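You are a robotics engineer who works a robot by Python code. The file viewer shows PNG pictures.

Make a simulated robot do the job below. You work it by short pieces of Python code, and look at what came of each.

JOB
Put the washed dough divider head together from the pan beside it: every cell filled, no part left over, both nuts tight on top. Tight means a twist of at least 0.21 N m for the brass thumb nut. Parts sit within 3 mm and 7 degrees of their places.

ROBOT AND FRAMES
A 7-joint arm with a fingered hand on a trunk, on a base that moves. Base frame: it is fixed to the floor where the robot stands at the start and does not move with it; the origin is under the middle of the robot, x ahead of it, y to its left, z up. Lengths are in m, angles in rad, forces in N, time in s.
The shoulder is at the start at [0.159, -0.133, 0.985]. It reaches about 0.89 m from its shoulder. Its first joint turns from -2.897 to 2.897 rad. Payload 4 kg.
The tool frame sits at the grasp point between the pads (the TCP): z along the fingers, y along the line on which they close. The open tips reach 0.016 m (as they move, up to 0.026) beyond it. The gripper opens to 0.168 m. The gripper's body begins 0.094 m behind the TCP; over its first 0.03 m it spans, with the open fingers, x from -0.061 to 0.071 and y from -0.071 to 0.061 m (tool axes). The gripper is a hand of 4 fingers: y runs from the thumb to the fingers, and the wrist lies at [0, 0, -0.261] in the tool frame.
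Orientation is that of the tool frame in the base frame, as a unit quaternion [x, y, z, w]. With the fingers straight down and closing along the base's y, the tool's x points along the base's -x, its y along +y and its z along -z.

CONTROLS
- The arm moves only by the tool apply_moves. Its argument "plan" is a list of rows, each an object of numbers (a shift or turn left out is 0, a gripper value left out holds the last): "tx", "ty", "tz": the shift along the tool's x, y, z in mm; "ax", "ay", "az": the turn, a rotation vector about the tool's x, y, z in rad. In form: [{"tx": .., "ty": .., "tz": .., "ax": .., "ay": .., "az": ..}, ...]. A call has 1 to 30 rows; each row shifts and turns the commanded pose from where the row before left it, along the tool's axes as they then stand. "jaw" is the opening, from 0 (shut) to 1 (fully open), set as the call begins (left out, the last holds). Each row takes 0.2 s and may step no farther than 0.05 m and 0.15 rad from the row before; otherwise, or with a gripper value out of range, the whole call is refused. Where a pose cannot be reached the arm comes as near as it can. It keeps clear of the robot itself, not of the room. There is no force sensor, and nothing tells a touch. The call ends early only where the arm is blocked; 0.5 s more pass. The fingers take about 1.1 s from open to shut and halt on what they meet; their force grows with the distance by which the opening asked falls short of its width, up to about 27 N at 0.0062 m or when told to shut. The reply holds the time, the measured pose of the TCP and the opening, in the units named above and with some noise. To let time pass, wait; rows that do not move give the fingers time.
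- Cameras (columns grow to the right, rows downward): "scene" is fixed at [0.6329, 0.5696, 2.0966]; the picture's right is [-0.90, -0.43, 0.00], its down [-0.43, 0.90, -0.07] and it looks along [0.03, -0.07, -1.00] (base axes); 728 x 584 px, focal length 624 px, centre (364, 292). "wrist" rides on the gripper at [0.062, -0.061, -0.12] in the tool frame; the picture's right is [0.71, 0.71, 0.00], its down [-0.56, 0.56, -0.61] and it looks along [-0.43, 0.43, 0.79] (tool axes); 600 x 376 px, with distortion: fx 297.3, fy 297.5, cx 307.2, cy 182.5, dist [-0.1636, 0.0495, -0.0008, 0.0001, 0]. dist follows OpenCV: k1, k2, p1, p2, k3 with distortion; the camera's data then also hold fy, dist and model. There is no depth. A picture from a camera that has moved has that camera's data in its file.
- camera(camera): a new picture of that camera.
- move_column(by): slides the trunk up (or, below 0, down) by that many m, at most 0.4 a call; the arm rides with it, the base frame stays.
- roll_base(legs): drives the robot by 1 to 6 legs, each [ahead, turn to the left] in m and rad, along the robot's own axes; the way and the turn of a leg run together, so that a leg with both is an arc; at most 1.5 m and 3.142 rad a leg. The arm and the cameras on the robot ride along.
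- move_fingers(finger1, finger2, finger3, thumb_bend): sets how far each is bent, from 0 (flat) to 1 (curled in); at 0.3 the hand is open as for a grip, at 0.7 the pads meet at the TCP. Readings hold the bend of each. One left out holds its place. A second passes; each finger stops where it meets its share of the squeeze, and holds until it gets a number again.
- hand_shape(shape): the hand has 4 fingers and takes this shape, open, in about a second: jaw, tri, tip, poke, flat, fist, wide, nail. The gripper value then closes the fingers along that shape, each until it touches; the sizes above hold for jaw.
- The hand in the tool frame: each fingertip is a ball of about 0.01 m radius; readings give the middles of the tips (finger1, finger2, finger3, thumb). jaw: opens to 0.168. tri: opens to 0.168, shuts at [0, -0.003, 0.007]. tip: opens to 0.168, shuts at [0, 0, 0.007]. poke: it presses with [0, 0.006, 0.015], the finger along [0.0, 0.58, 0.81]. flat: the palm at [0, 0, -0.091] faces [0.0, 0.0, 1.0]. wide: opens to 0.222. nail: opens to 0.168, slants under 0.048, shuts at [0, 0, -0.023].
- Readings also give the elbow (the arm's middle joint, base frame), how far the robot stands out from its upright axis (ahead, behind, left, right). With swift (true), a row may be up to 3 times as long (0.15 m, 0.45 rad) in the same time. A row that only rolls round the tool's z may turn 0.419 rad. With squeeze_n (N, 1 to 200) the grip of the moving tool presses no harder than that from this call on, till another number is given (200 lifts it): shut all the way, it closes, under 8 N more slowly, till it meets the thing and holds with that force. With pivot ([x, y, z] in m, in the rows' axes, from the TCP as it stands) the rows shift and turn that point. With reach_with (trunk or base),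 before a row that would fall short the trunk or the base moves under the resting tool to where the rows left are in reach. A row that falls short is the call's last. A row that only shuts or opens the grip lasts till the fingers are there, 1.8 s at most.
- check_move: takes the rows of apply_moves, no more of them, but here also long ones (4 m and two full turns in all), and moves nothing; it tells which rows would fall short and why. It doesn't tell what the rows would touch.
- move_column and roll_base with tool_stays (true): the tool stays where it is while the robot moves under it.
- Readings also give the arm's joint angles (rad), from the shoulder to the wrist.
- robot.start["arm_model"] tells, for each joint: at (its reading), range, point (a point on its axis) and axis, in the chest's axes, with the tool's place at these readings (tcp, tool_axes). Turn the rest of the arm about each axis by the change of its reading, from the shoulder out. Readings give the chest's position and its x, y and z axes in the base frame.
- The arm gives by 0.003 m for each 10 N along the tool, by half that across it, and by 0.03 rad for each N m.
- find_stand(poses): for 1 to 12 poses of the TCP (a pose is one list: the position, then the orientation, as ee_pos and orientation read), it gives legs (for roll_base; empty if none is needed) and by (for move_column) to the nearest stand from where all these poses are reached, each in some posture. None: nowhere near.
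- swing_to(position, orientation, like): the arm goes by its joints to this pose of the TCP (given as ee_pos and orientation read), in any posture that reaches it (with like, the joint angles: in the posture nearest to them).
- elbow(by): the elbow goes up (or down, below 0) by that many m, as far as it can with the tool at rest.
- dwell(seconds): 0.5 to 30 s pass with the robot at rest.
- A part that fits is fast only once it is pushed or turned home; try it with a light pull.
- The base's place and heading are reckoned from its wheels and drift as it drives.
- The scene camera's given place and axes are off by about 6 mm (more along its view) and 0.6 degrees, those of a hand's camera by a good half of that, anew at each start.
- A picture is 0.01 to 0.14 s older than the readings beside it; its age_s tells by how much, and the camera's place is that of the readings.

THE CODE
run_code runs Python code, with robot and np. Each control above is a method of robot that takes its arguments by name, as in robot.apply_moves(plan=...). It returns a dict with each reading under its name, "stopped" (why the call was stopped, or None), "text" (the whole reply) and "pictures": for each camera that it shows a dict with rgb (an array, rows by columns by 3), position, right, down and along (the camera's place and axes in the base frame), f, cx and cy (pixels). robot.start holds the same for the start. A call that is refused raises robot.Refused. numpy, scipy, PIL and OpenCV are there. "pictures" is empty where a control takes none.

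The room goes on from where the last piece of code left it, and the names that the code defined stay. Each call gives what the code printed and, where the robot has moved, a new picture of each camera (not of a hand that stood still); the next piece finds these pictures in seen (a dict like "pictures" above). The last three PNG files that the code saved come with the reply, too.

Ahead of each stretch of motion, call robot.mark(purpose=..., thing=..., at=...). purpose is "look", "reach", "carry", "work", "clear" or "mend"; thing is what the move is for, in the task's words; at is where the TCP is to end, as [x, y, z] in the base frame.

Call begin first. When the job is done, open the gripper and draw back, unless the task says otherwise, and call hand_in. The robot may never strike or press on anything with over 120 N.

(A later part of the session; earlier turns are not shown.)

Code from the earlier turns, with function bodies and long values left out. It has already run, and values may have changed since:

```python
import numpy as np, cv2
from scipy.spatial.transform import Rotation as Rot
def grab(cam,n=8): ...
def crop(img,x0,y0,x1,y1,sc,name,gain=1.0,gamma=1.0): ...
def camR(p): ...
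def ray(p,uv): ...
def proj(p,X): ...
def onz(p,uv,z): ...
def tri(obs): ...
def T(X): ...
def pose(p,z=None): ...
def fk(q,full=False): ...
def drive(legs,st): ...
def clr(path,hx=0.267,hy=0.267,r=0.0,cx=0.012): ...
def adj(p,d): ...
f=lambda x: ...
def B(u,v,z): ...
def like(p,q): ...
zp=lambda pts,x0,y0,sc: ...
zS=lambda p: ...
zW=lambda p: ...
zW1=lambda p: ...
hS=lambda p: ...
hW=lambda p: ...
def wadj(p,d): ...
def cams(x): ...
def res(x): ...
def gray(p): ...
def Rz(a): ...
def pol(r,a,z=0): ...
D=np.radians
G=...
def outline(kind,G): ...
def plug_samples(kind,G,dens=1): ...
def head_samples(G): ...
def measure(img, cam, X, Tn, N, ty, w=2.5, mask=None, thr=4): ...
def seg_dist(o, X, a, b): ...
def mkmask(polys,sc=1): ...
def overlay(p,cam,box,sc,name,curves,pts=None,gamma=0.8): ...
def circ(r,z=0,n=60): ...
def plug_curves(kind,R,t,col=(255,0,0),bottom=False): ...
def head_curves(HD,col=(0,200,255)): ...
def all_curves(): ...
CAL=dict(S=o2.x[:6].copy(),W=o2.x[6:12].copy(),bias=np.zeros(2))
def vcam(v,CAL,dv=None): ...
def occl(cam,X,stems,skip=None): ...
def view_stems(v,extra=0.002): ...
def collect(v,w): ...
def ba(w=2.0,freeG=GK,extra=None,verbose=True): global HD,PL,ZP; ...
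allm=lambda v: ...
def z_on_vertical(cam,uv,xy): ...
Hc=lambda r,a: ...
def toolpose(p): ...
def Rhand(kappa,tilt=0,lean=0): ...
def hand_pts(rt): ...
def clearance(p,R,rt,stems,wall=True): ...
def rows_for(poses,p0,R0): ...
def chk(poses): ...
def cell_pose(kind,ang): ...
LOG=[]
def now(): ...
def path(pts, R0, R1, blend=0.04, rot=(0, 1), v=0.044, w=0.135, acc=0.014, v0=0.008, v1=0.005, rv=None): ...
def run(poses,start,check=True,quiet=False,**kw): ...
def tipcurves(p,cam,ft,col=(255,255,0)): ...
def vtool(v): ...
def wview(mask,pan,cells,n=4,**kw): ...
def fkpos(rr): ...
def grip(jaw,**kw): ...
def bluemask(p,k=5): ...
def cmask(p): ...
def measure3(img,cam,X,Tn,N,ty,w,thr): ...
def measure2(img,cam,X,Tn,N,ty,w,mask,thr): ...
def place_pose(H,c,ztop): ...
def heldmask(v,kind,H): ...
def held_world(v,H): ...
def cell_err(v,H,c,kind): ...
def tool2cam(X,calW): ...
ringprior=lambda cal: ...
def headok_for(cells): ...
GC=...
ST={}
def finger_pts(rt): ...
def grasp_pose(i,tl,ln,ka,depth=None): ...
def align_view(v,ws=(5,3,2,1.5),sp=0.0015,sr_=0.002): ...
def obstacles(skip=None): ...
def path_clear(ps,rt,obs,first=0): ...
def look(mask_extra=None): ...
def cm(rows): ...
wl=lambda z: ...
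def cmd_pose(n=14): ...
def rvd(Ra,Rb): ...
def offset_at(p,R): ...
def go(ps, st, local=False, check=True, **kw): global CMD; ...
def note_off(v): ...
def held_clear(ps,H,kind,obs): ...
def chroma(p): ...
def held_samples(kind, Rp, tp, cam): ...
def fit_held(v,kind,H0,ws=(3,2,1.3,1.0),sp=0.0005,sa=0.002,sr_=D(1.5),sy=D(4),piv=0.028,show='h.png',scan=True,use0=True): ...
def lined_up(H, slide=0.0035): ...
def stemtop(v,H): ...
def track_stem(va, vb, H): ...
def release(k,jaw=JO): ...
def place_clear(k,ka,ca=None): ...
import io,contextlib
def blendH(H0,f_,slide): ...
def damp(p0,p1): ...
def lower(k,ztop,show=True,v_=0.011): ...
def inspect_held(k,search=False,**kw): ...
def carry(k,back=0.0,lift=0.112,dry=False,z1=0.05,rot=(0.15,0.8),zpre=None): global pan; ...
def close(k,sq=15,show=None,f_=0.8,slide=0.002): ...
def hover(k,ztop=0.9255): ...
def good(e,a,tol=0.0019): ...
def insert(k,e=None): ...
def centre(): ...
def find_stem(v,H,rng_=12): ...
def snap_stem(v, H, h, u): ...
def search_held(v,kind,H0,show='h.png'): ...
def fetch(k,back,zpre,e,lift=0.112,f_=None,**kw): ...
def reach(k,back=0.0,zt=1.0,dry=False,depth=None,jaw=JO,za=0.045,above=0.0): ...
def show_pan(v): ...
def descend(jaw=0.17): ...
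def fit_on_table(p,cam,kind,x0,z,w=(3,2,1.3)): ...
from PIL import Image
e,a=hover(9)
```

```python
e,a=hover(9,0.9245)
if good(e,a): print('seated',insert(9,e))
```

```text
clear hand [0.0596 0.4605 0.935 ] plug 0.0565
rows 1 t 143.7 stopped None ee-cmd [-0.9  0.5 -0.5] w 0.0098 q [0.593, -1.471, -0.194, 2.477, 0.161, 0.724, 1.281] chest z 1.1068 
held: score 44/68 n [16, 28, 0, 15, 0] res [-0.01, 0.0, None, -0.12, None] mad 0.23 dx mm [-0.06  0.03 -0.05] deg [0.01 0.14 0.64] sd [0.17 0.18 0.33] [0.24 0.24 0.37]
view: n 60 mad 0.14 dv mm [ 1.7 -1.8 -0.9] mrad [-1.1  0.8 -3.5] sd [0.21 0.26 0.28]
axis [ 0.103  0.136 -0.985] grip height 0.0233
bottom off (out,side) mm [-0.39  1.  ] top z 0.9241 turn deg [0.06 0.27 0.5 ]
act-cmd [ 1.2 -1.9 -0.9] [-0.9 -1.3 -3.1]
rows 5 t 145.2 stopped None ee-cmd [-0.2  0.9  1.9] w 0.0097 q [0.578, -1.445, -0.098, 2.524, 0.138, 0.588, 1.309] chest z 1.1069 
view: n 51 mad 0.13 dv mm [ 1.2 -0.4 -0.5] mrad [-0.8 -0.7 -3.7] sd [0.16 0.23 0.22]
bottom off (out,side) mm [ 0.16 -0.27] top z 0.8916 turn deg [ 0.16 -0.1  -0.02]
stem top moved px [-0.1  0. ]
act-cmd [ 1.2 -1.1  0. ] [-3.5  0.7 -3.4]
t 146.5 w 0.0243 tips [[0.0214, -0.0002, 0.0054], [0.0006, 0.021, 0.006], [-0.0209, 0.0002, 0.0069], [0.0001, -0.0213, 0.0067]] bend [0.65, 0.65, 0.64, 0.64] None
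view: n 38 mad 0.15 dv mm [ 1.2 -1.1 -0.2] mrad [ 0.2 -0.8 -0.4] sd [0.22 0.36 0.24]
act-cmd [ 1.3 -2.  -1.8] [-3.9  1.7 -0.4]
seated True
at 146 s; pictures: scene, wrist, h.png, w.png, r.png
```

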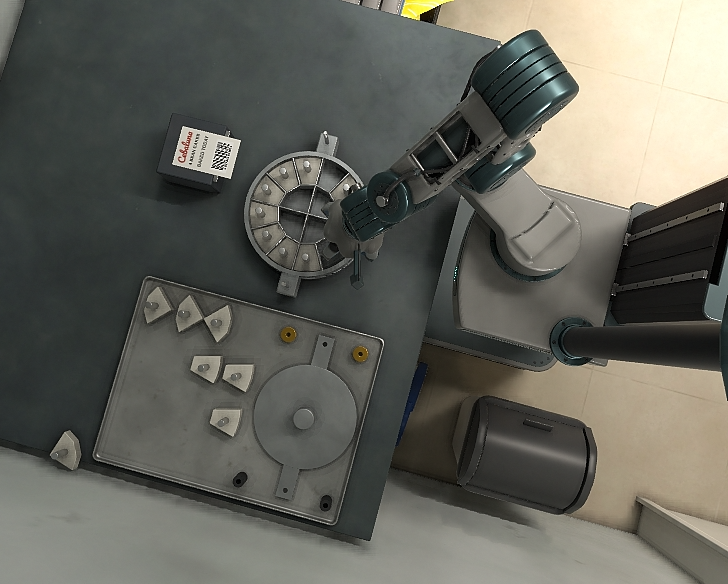

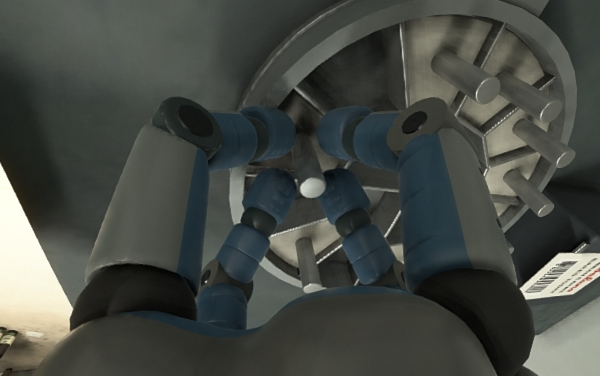

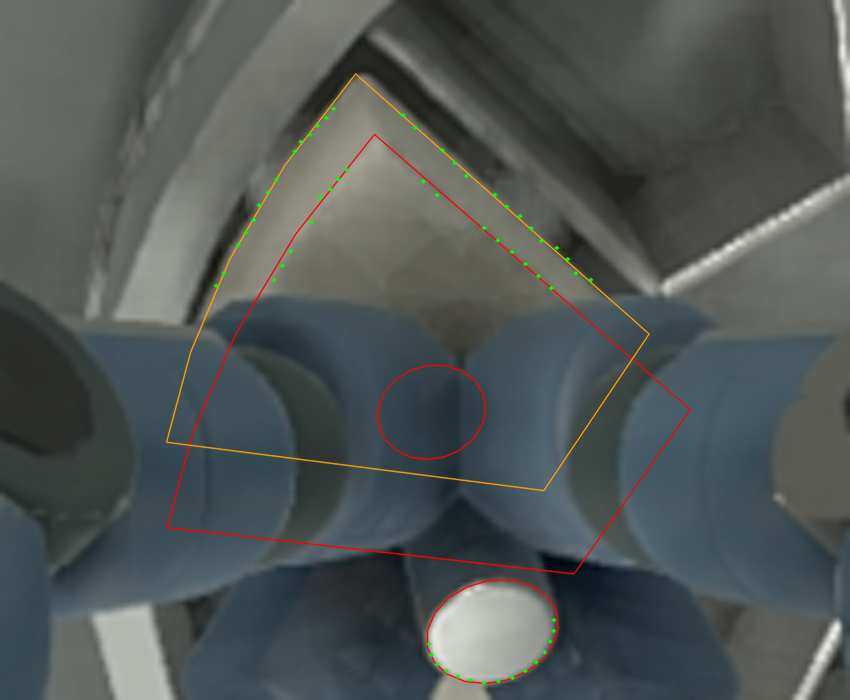

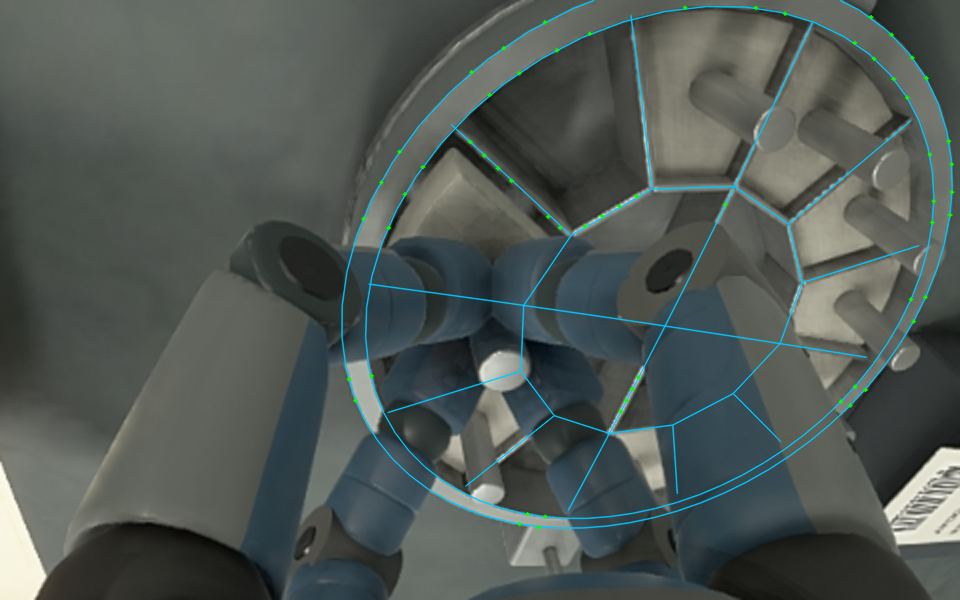

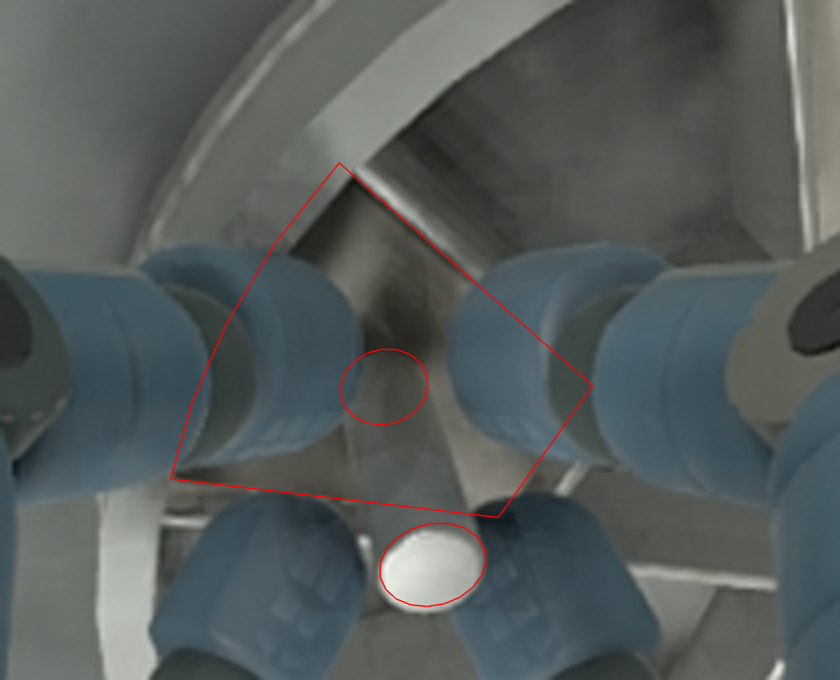

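```python
e=reach(10,back=0.0,above=0.0,zt=0.985)
```

```text
clear [0.01   0.1029 0.899 ] rows 17
rows 17 t 150.2 stopped None ee-cmd [1.  2.1 2.1] w 0.0231 q [-0.354, -0.578, 1.007, 0.817, 0.0, 1.316, 0.147] chest z 1.1067 
view: n 43 mad 0.23 dv mm [ 1.  -1.3  0.3] mrad [1.4 1.  0.3] sd [0.27 0.35 0.52]
act-cmd [2.5 0.  1. ] [ 1.3  3.1 -2. ]
off target mm [2.7 1.9 1.9] deg [ 0.1   0.09 -0.1 ]
at 150 s; pictures: scene, wrist, w.png
```

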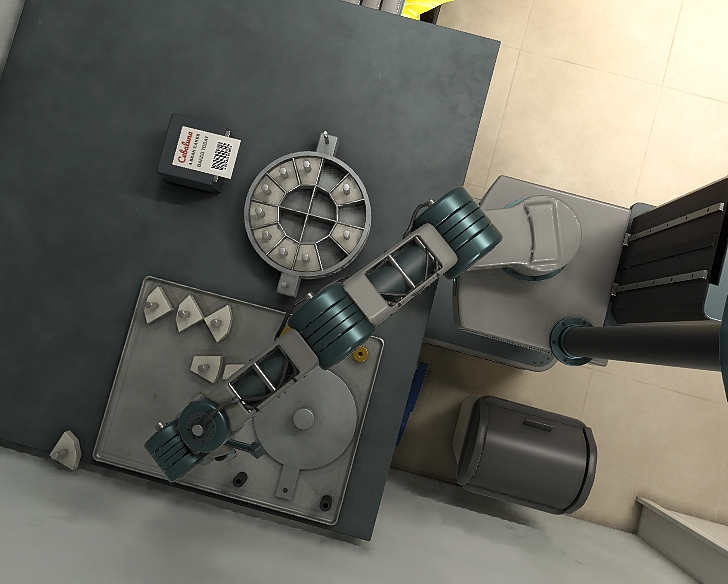

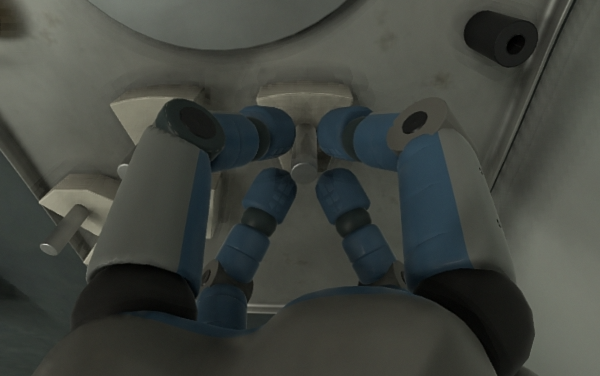

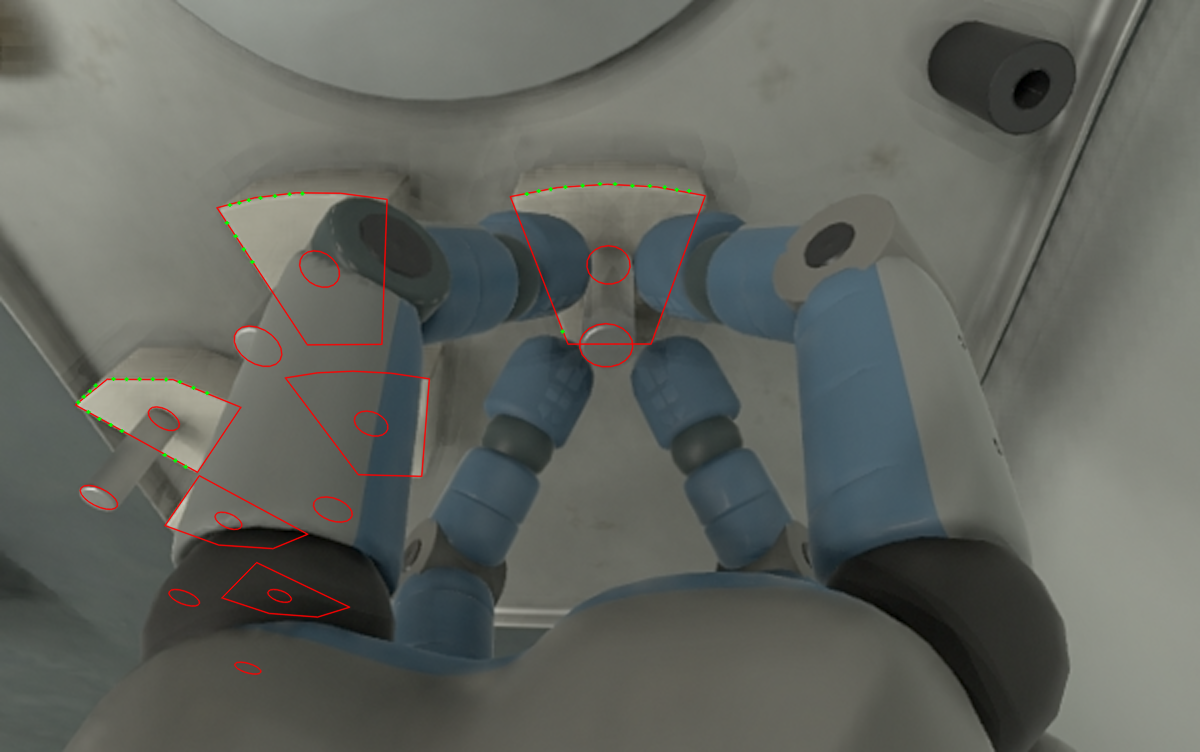

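```python
SV=[ST['v']]
r=fetch(10,0.0,None,e,lift=0.098); print(LOG[-1]['gripper_width'])
```

```text
t 151.3 w 0.0112 tips [[0.0137, -0.0003, 0.0066], [-0.0005, 0.012, 0.0062], [-0.0124, 0.0001, 0.0054], [-0.0001, -0.0145, 0.0064]] bend [0.68, 0.69, 0.69, 0.66] None
view: n 60 mad 0.18 dv mm [-1.  -0.9  0.6] mrad [0.7 1.4 1.2] sd [0.22 0.4  0.6 ]
ring - stem mm [2.5 1.9] grip height 0.0274
held: score 64/78 n [24, 24, 7, 16, 2] res [0.16, -0.02, -0.26, 0.23, 0.27] mad 0.17 dx mm [0.19 0.24 0.9 ] deg [ 0.79 -0.93  0.28] sd [0.28 0.09 0.43] [0.24 0.27 0.26]
clear hand [0.0277 0.1018 0.9097] plug 0.0059 rows 15
rows 15 t 154.8 stopped None ee-cmd [-0.4  1.1  1. ] w 0.0114 q [0.52, -1.264, 0.023, 2.189, -0.002, 0.929, 0.747] chest z 1.107 
stem at [306.1 179.7] best [(54.4, 1.0, 0.002), (53.1, 1.0, 0.005), (47.1, 1.0, -0.001)]
held: score 55/79 n [23, 24, 9, 16, 1] res [0.21, -0.1, -0.29, 0.02, 0.06] mad 0.26 dx mm [0.16 0.   0.21] deg [ 0.01  0.14 -0.01] sd [0.31 0.08 0.43] [0.23 0.31 0.31]
grip off [-0.1 -0.5 -0.2]
view: n 38 mad 0.15 dv mm [ 1.4 -0.2 -0.4] mrad [ 0.5 -0.7  0. ] sd [0.31 0.31 0.43]
axis [-0.012  0.031 -0.999] grip height 0.0264
bottom off (out,side) mm [0.79 1.79] top z 0.9311 turn deg [ 0.68 -1.77 -0.86]
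act-cmd [ 1.8 -2.3 -0.8] [-2.5 -0.6  3.7]
0.0114
at 155 s; pictures: scene, wrist, h.png, w.png
```

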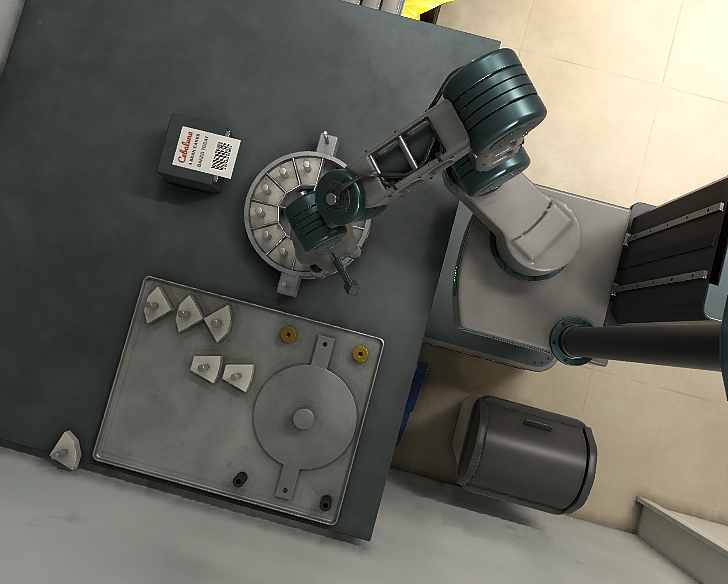

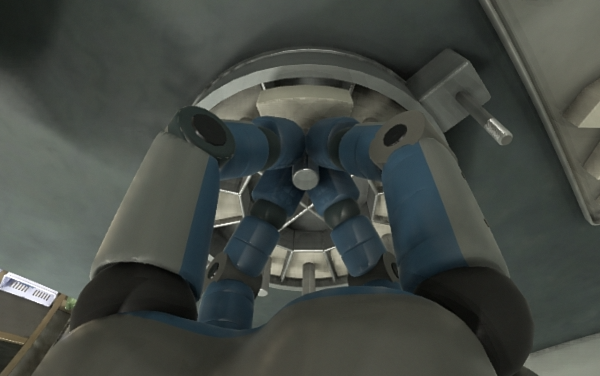

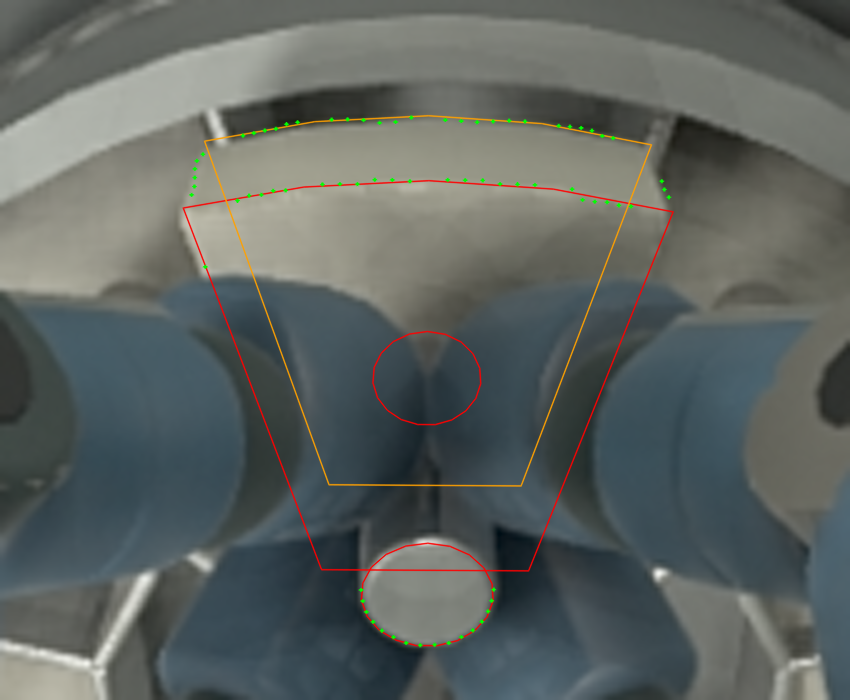

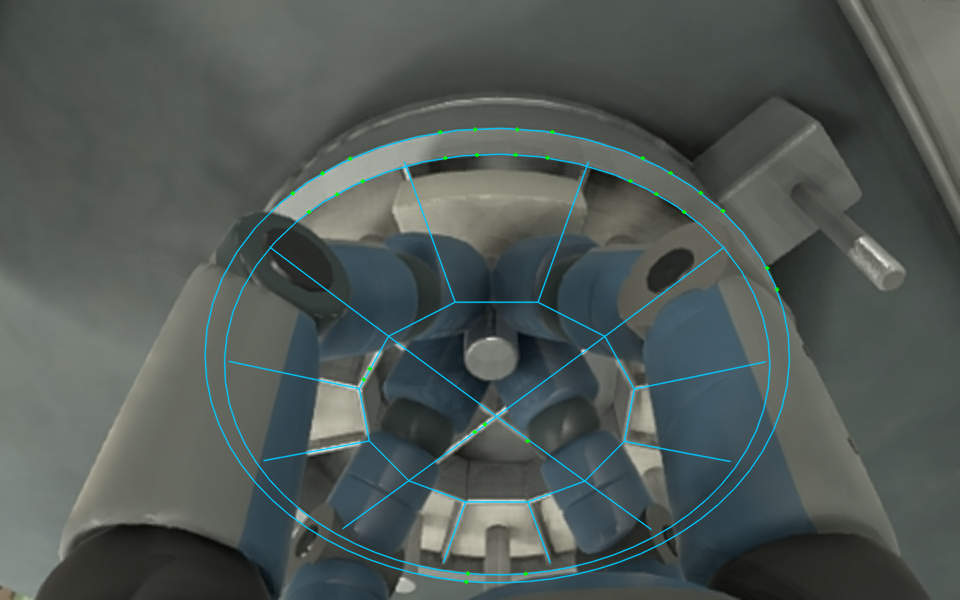

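```python
SV.append(ST['v']);e,a=r
print('seated',insert(10,e))
```

```text
rows 4 t 156.1 stopped None ee-cmd [0.2 1.8 0.3] w 0.0114 q [0.51, -1.29, 0.047, 2.236, 0.04, 0.841, 0.744] chest z 1.107 
view: n 26 mad 0.12 dv mm [ 2.2 -0.6 -0.3] mrad [ 0.3 -0.7  0.5] sd [0.33 0.39 0.51]
bottom off (out,side) mm [-0.07 -0.83] top z 0.9126 turn deg [-0.2  -0.25 -0.36]
stem top moved px [0.  0.2]
act-cmd [ 2.4 -1.4 -0.7] [ 3.   1.  -2.6]
rows 4 t 157.4 stopped None ee-cmd [0.8 0.4 0.6] w 0.012 q [0.508, -1.283, 0.099, 2.265, 0.035, 0.759, 0.744] chest z 1.107 
view: n 32 mad 0.12 dv mm [ 0.3 -1.8 -1.4] mrad [-0.4 -0.1 -0.1] sd [0.29 0.37 0.38]
bottom off (out,side) mm [-0.74 -0.67] top z 0.8903 turn deg [-0.24 -0.26 -0.42]
stem top moved px [0.  0.1]
act-cmd [ 3.  -1.8 -1.1] [ 3.5  0.7 -3.6]
t 158.5 w 0.0232 tips [[0.0216, 0.0003, 0.0075], [0.0, 0.02, 0.006], [-0.0208, 0.0005, 0.006], [0.0001, -0.0197, 0.0051]] bend [0.65, 0.65, 0.65, 0.64] None
view: n 21 mad 0.07 dv mm [ 0.4 -1.4 -1.1] mrad [ 0.2  0.5 -0.3] sd [0.3  0.39 0.5 ]
act-cmd [ 3.1 -1.4 -0.9] [ 3.4 -0.  -4.2]
seated True
at 159 s; pictures: scene, wrist, h.png, r.png
```

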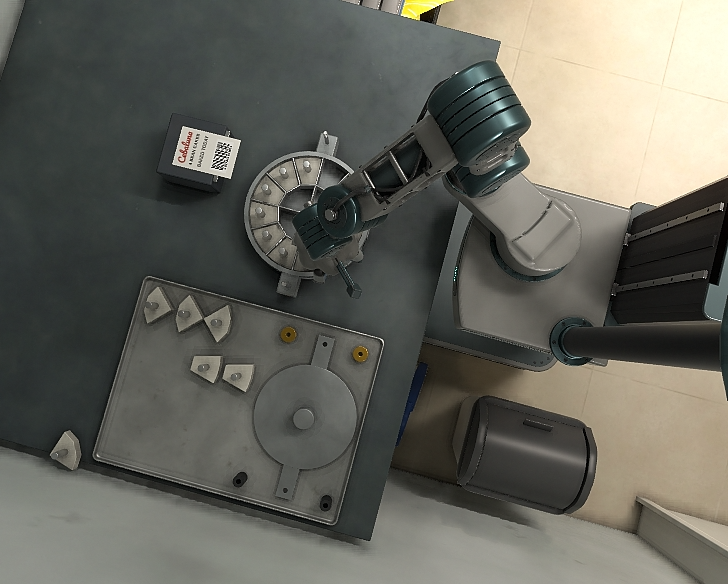

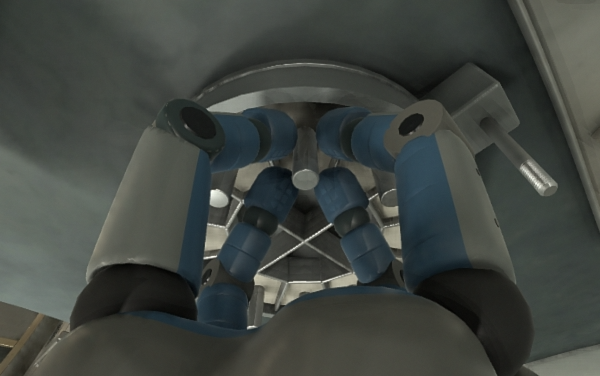

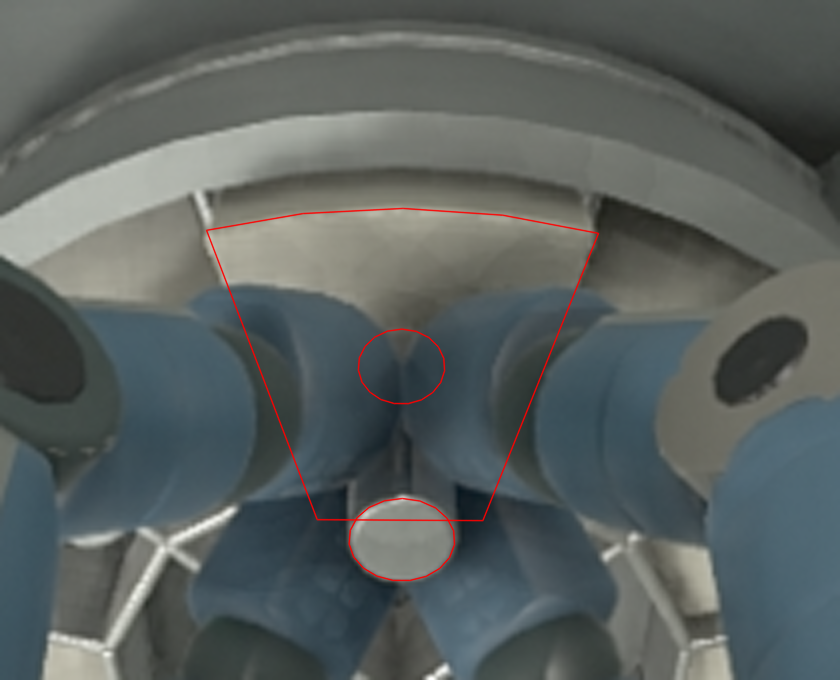

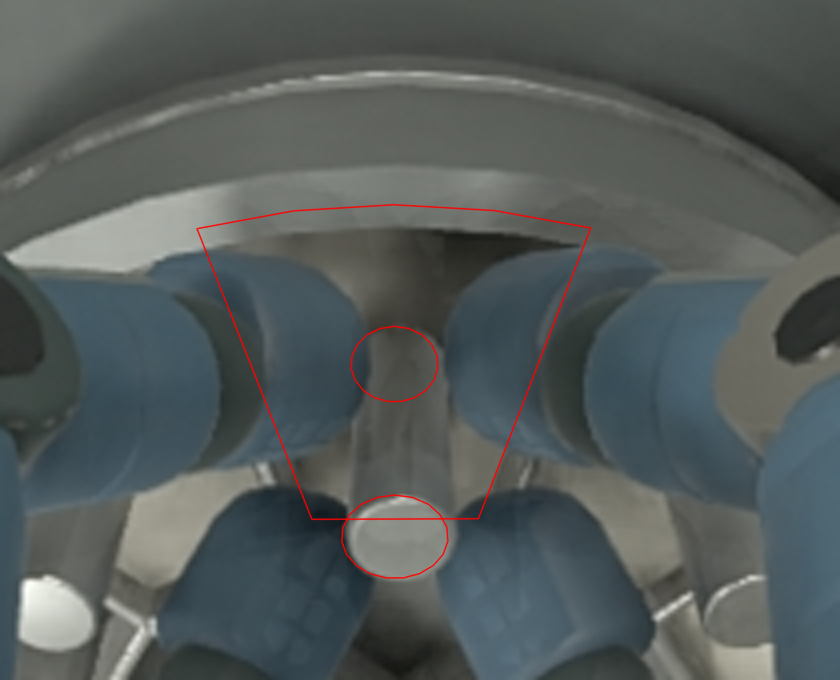

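```python
SV.append(ST['v'])
e=reach(11,back=0.0,above=0.0,zt=0.98);SV.append(ST['v'])
r=fetch(11,0.0,None,e,lift=0.098) if ST['v']['q'][0]>20 else None; print(LOG[-1]['gripper_width'])
```

```text
clear [0.008  0.1907 0.899 ] rows 13
rows 13 t 161.5 stopped None ee-cmd [0.1 1.1 0.4] w 0.0244 q [-0.169, -0.611, 0.949, 0.923, 0.007, 1.267, -0.014] chest z 1.1058 
view: n 38 mad 0.30 dv mm [-2.4 -0.9 -1.9] mrad [-1.9 -0.6  2.7] sd [0.3  0.32 0.37]
act-cmd [ 1.4 -1.3 -1.8] [-3.2 -1.   2.6]
off target mm [ 0.9  0.2 -0.8] deg [-0.16 -0.13  0.19]
t 162.9 w 0.0111 tips [[0.012, -0.0002, 0.0067], [-0.0002, 0.0128, 0.0065], [-0.0139, 0.0005, 0.0062], [-0.0005, -0.0143, 0.0064]] bend [0.69, 0.69, 0.68, 0.67] None
view: n 34 mad 0.17 dv mm [-2.3 -0.8 -1.9] mrad [-2.3 -0.7  3.6] sd [0.29 0.31 0.34]
ring - stem mm [1.1 0.4] grip height 0.0252
held: score 59/79 n [24, 23, 5, 15, 3] res [-0.06, -0.01, -0.32, 0.0, 0.3] mad 0.16 dx mm [-0.2   1.11  0.16] deg [ 1.23 -0.25 -0.06] sd [0.28 0.09 0.42] [0.26 0.3  0.29]
clear hand [0.0261 0.1902 0.9072] plug 0.0055 rows 16
rows 16 t 166.4 stopped None ee-cmd [-0.8  0.3 -0. ] w 0.0111 q [0.731, -1.323, -0.099, 2.332, -0.003, 0.908, -0.457] chest z 1.1062 
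stem at [302.4 180. ] best [(24.6, 1.0, 0.002), (24.2, 1.0, 0.005), (23.4, 1.0, -0.001)]
held: score 26/79 n [17, 0, 0, 16, 0] res [0.01, None, None, -0.02, None] mad 0.22 dx mm [0.03 0.02 0.02] deg [ 0.14 -0.05  0.13] sd [0.41 0.27 0.6 ] [1.26 0.65 0.55]
grip off [-0.9 -0.8 -0. ]
view: n 67 mad 0.17 dv mm [ 1.1 -0.8 -0. ] mrad [ 0.1  0.4 -1.6] sd [0.25 0.25 0.53]
axis [-0.016 -0.004 -1.   ] grip height 0.0266
bottom off (out,side) mm [ 0.21 -0.02] top z 0.9286 turn deg [-0.96 -0.58  0.77]
act-cmd [ 1.7 -0.7 -1. ] [ 1.5  5.7 -2.4]
0.0111
at 166 s; pictures: scene, wrist, h.png, w.png
```

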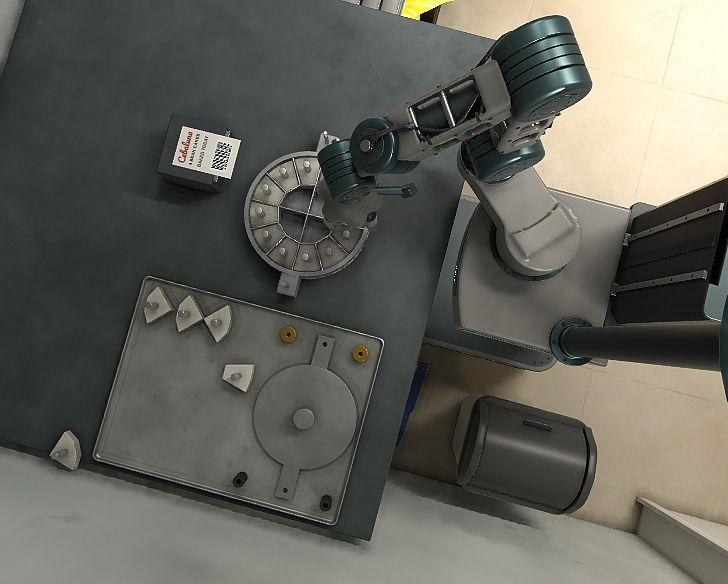

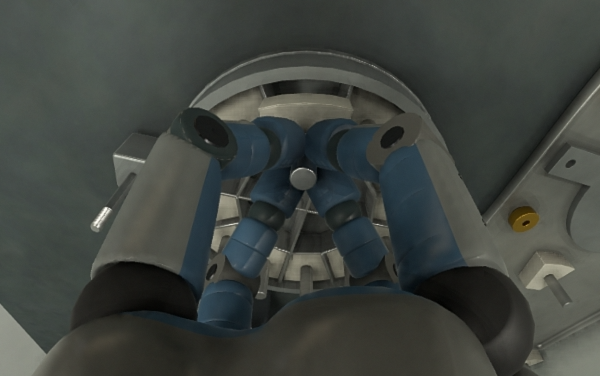

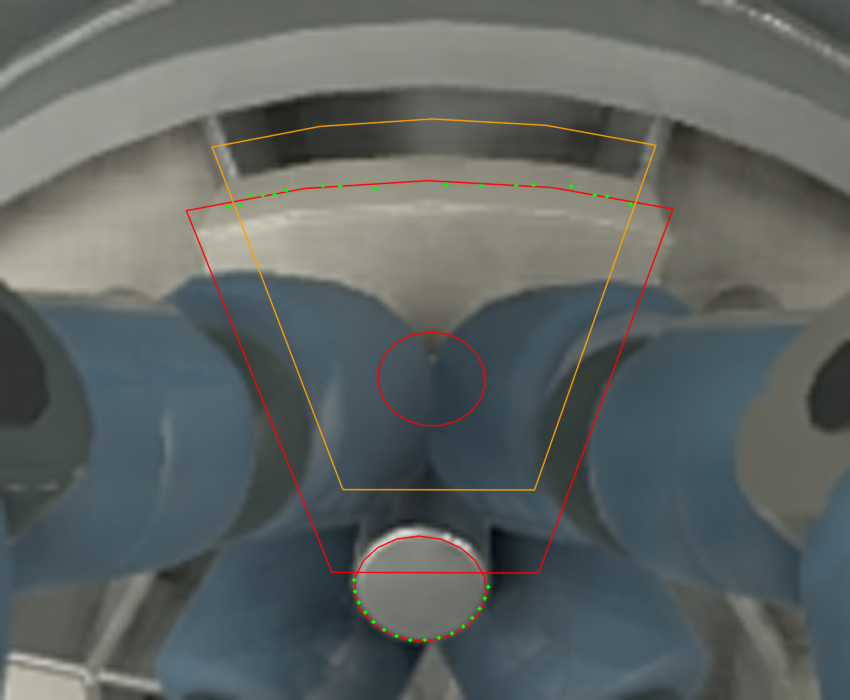

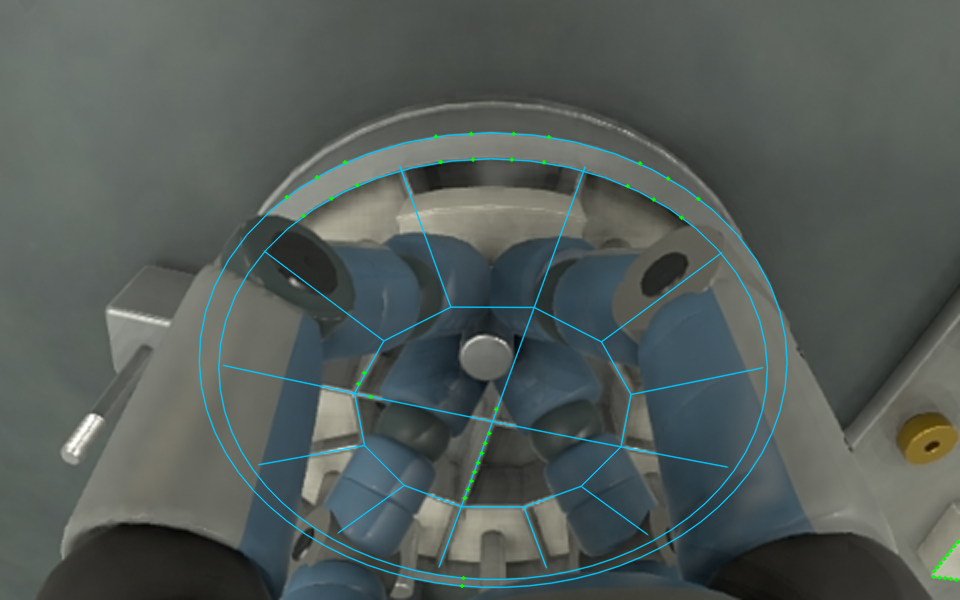

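```python
def tiltH(H,h,rv):
    Q=Rot.from_rotvec(rv).as_matrix();c=H[1]+H[0][:,2]*h;return Q@H[0],c+Q@(H[1]-c)
def wide_search(v,kind,H0,h,show='h.png',rng_=(-8,-4,0,4,8)):
    u=find_stem(v,H0,14);res_=[]
    for ax in rng_:
        for ay in rng_:
            Hc=snap_stem(v,tiltH(H0,h,D(np.array([ax,ay,0.]))),h,u)
            try:
                with contextlib.redirect_stdout(io.StringIO()): H=fit_held(v,kind,Hc,ws=(3,2,1.2),sp=0.0008,sa=0.002,sr_=D(2.5),sy=D(3),piv=h,show=None,scan=False)
                h2=(GC-H[1])@H[0][:,2];off=np.linalg.norm(H[1]+H[0][:,2]*h2-GC)
                res_.append((v['hq'][0]-0.5*(off/0.0012)**2,ax,ay,H,h2))
            except Exception as e: pass
    res_.sort(key=lambda t:-t[0]);print('best',[(round(float(a),1),b,c_,H[0][:2,2].round(3).tolist()) for a,b,c_,H,_ in res_[:5]])
    _,_,_,H,h=res_[0]
    H=fit_held(v,kind,H,ws=(1.5,1.0),sp=0.0006,sa=0.001,sr_=D(1.5),sy=D(2),piv=h,show=show,scan=False);print('grip off',((H[1]+H[0][:,2]*h-GC)*1e3).round(1))
    return H,h
H,h=wide_search(ST['v'],'o',ST['H'],ST['h']);print(H[0][:,2],h);cell_err(ST['v'],H,ST['c'],'o')
```

```text
best [(57.9, -4, -4, [0.062, -0.046]), (57.4, 0, -4, [0.062, -0.045]), (57.2, 0, -8, [0.063, -0.045]), (55.1, -8, 0, [0.019, -0.089]), (55.0, -4, 0, [0.019, -0.088])]
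held: score 59/77 n [24, 21, 4, 16, 0] res [-0.07, 0.0, 0.03, -0.03, None] mad 0.13 dx mm [-0.09  0.   -0.16] deg [ 0.   -0.09 -0.01] sd [0.28 0.09 0.5 ] [0.28 0.27 0.27]
grip off [-1.7 -0.4  0.1]
[ 0.0607 -0.0447 -0.9972] 0.02662544826693779
bottom off (out,side) mm [-4.53  1.44] top z 0.9286 turn deg [0.54 4.17 0.81]
at 166 s; pictures: h.png
```

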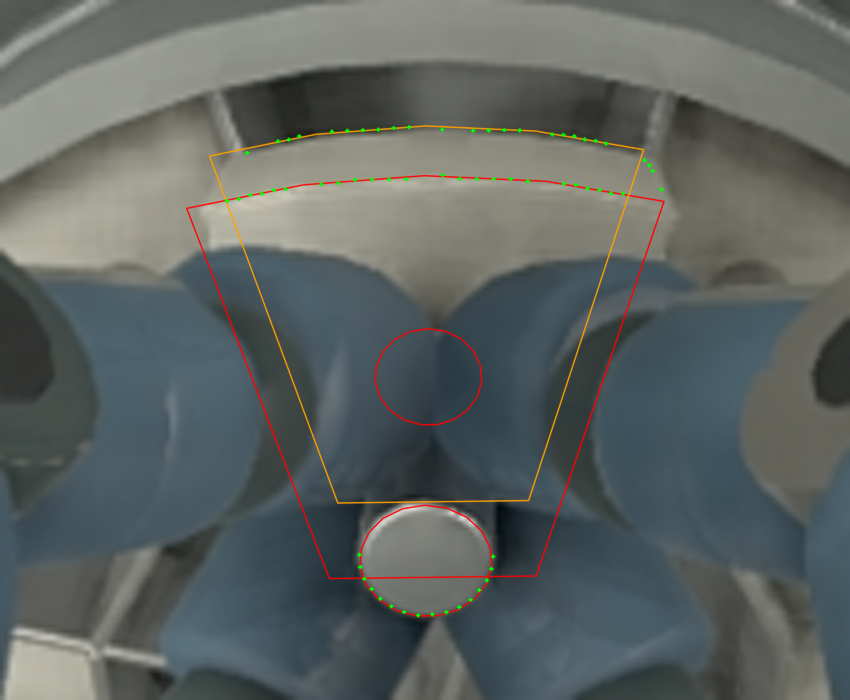

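```python
v=ST['v'];cam=vcam(v,CAL,np.zeros(6));pt,Rt=toolpose(v['p'])
u=find_stem(v,H,14)
H2=fit_held(v,'o',snap_stem(v,tiltH(ST['H'],h,D(np.array([-8,0,0.]))),h,u),ws=(3,2,1.2,1.0),sp=0.0008,sa=0.002,sr_=D(2.5),sy=D(3),piv=h,show='h2.png',scan=False)
print(H2[0][:,2]);cell_err(v,H2,ST['c'],'o')
a=np.asarray(v['p']['rgb'],np.float32)[80:135,240:370];a=cv2.resize(a,None,fx=10,fy=10,interpolation=cv2.INTER_CUBIC)
Image.fromarray(np.clip((a-40)*2.2,0,255).astype(np.uint8)).save('z.png')
V=outline('o',G);print(V)
for HH in (H,H2): print(((proj(cam,(np.r_[V,V-[0,0,G['tv']]]@HH[0].T+HH[1])@Rt.T+pt)-[240,80])*10).round(0).tolist())
```

```text
held: score 55/77 n [22, 23, 2, 16, 0] res [-0.11, 0.05, -0.05, -0.02, None] mad 0.19 dx mm [-0.34  0.47 -0.52] deg [ 2.41  0.06 -0.75] sd [0.36 0.12 0.64] [0.31 0.33 0.31]
[ 0.0191 -0.0891 -0.9958]
bottom off (out,side) mm [-4.49 -2.09] top z 0.9289 turn deg [-2.98  4.29 -0.02]
[[-0.0282 -0.0133  0.    ]
 [ 0.0214 -0.0266  0.    ]
 [ 0.0238 -0.0134  0.    ]
 [ 0.0246  0.      0.    ]
 [ 0.0238  0.0134  0.    ]
 [ 0.0214  0.0266  0.    ]
 [-0.0282  0.0133  0.    ]]
[[852.0, 1022.0], [1108.0, 273.0], [872.0, 233.0], [629.0, 221.0], [387.0, 240.0], [153.0, 287.0], [439.0, 1027.0], [837.0, 871.0], [1067.0, 169.0], [853.0, 132.0], [632.0, 122.0], [412.0, 139.0], [199.0, 182.0], [456.0, 876.0]]
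[[882.0, 1034.0], [1159.0, 291.0], [922.0, 242.0], [679.0, 221.0], [437.0, 231.0], [204.0, 269.0], [468.0, 1020.0], [881.0, 882.0], [1133.0, 186.0], [917.0, 141.0], [696.0, 123.0], [476.0, 132.0], [264.0, 167.0], [499.0, 870.0]]
at 166 s; pictures: h2.png, z.png
```

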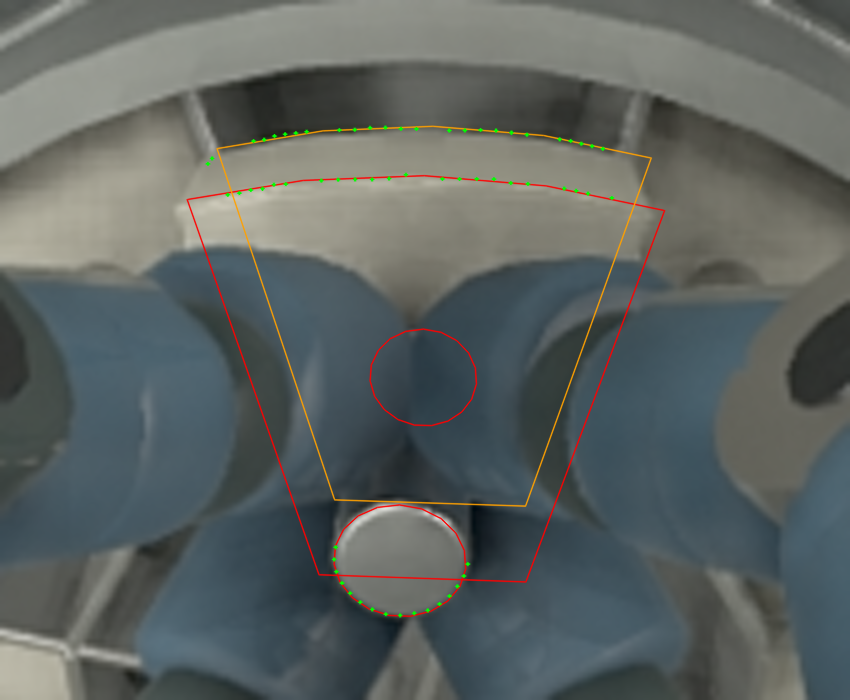

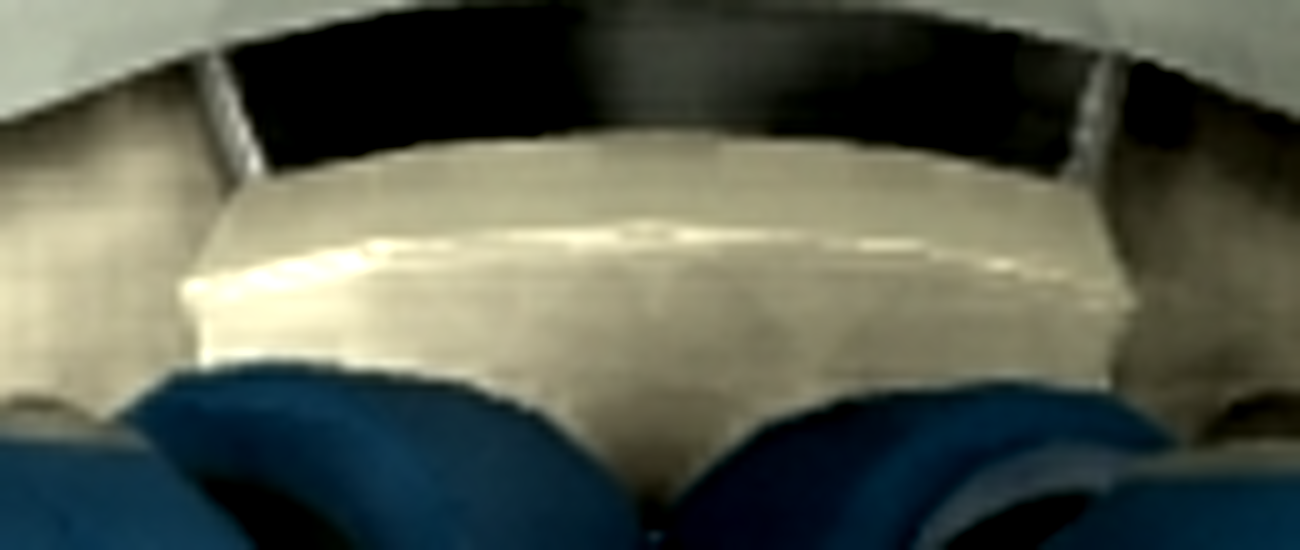

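```python
def mixH(A,B_,t): return Rot.from_rotvec(t*Rot.from_matrix(B_[0]@A[0].T).as_rotvec()).as_matrix()@A[0],A[1]+(B_[1]-A[1])*t
Hm=fit_held(v,'o',mixH(H,H2,0.53),ws=(1.5,1.0),sp=0.0003,sa=0.0007,sr_=D(0.7),sy=D(1),piv=h,show=None,scan=False);print(Hm[0][:,2]);cell_err(v,Hm,ST['c'],'o')
ST['H']=Hm;ST['h']=h
e,a=hover(11)
```

```text
held: score 57/77 n [24, 22, 0, 16, 0] res [-0.04, 0.03, None, -0.02, None] mad 0.14 dx mm [-0.04  0.05 -0.09] deg [ 0.19 -0.06  0.06] sd [0.2  0.14 0.37] [0.59 0.2  0.28]
[ 0.0402 -0.0652 -0.9971]
bottom off (out,side) mm [-4.5  -0.23] top z 0.9287 turn deg [-1.13  4.17  0.42]
clear hand [0.0232 0.5389 0.9402] plug 0.0186
rows 2 t 167.1 stopped None ee-cmd [ 1.3 -2.  -1.4] w 0.0111 q [0.703, -1.285, -0.038, 2.283, -0.005, 0.969, -0.456] chest z 1.1062 
held: score 62/77 n [24, 22, 6, 16, 0] res [-0.04, 0.04, -0.04, 0.02, None] mad 0.13 dx mm [-0.04  0.18 -0.1 ] deg [ 0.94 -0.13  0.18] sd [0.2  0.08 0.37] [0.23 0.21 0.23]
view: n 66 mad 0.24 dv mm [ 0.6  0.4 -0.2] mrad [0.5 0.5 2.7] sd [0.31 0.26 0.48]
axis [ 0.05  -0.052 -0.997] grip height 0.0268
bottom off (out,side) mm [-0.76  2.18] top z 0.9260 turn deg [1.08 0.02 0.23]
act-cmd [ 2.4 -1.3 -0.4] [ 0.4  2.3 -1.4]
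at 167 s; pictures: scene, wrist, h.png, w.png
```

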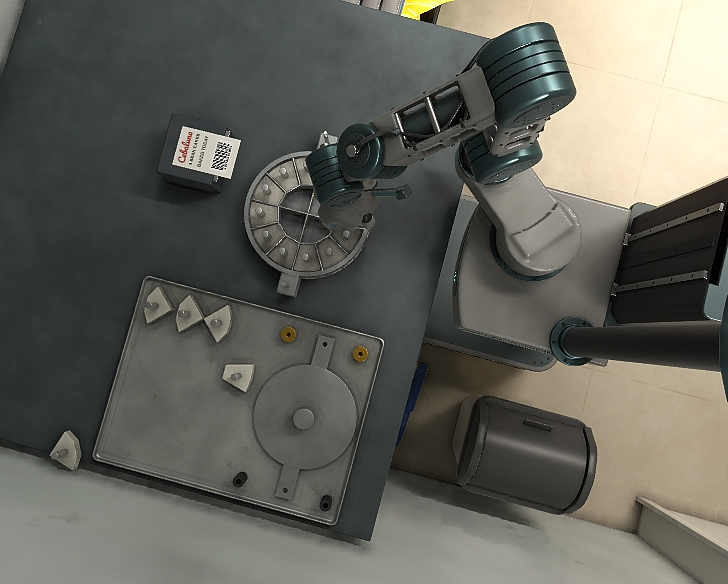

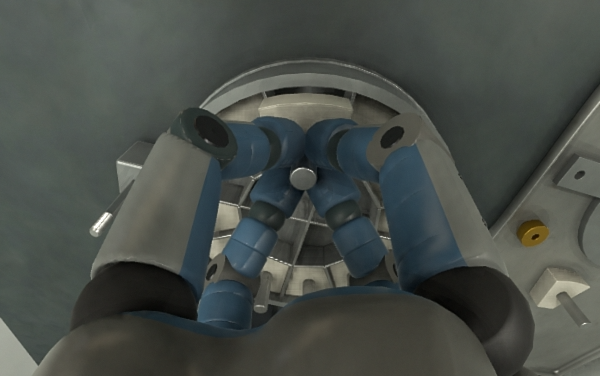

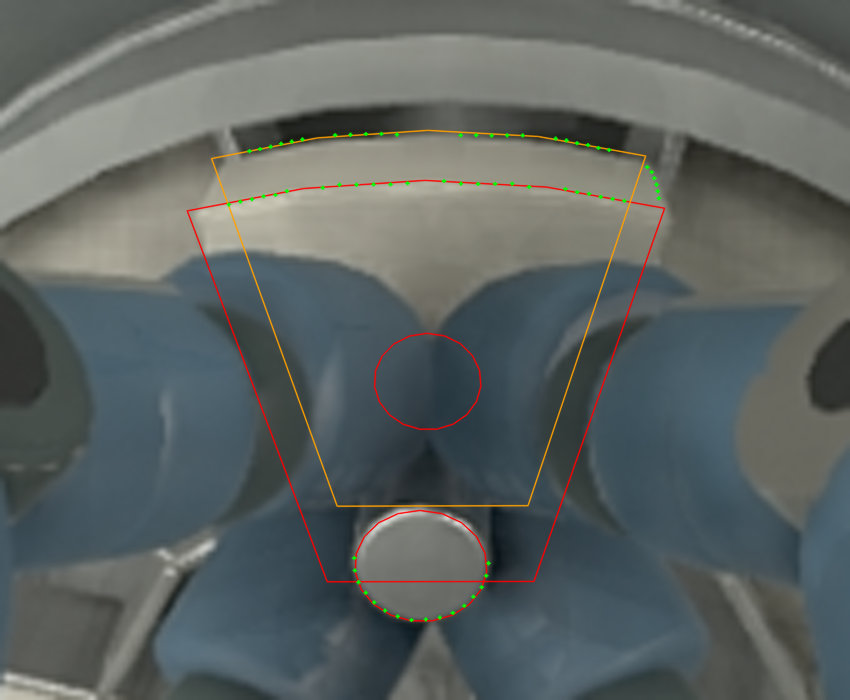

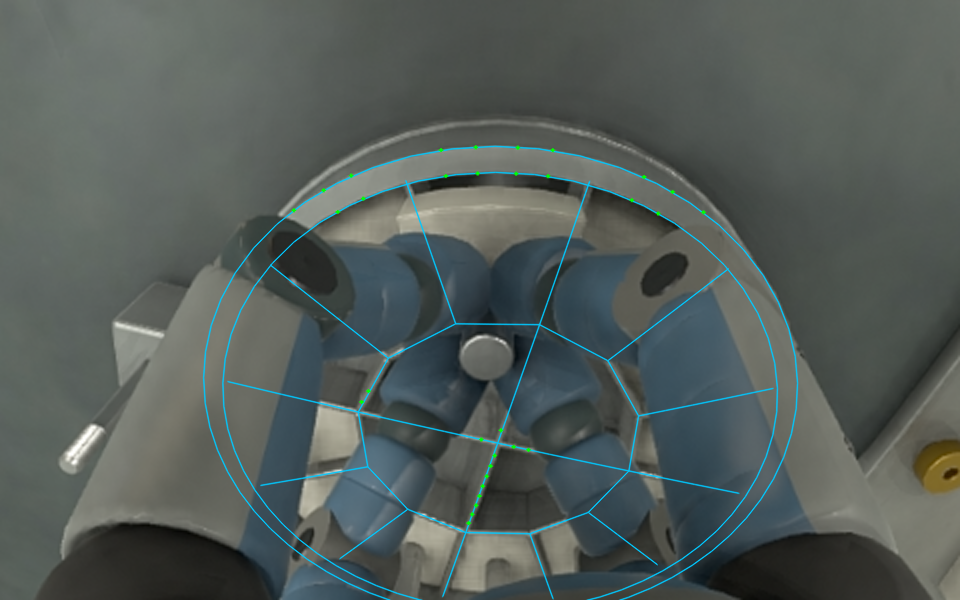

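```python
SV.append(ST['v'])
ST['H']=mixH(ST['H'],Hm,0.5);e,a=cell_err(ST['v'],ST['H'],ST['c'],'o')
print('seated',insert(11,None))
```

```text
bottom off (out,side) mm [-0.79  1.71] top z 0.9261 turn deg [0.61 0.08 0.14]
rows 3 t 168.2 stopped None ee-cmd [ 0.1 -0.2 -1.5] w 0.0108 q [0.705, -1.279, -0.007, 2.309, -0.017, 0.911, -0.456] chest z 1.1062 
view: n 61 mad 0.25 dv mm [ 1.4 -0.8  0.2] mrad [ 0.5  0.5 -0.2] sd [0.29 0.25 0.48]
bottom off (out,side) mm [0.14 0.69] top z 0.9106 turn deg [0.14 0.18 0.08]
stem top moved px [0.1 0. ]
act-cmd [ 1.9 -1.6 -2.2] [-0.5 -1.6 -0.1]
rows 3 t 169.0 stopped None ee-cmd [ 0.5 -1.4 -0.7] w 0.0106 q [0.702, -1.278, 0.038, 2.337, -0.016, 0.836, -0.456] chest z 1.1062 
view: n 56 mad 0.22 dv mm [ 1.9 -1.4  0.2] mrad [ 2.5  1.7 -0.3] sd [0.24 0.2  0.38]
bottom off (out,side) mm [0.75 1.38] top z 0.8928 turn deg [0.   0.02 0.13]
stem top moved px [-0.1  0. ]
act-cmd [ 1.8 -2.7 -0.1] [0.5 1.9 0.8]
t 170.2 w 0.023 tips [[0.0222, -0.0003, 0.0067], [0.0007, 0.0209, 0.0068], [-0.0212, -0.0002, 0.0066], [-0.0001, -0.0219, 0.007]] bend [0.64, 0.64, 0.64, 0.64] None
view: n 49 mad 0.18 dv mm [ 2.1 -1.4 -0.7] mrad [2.  1.1 0.2] sd [0.25 0.2  0.46]
act-cmd [ 2.  -2.8 -0.9] [0.4 0.3 1.1]
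seated True
at 170 s; pictures: scene, wrist, h.png, r.png
```

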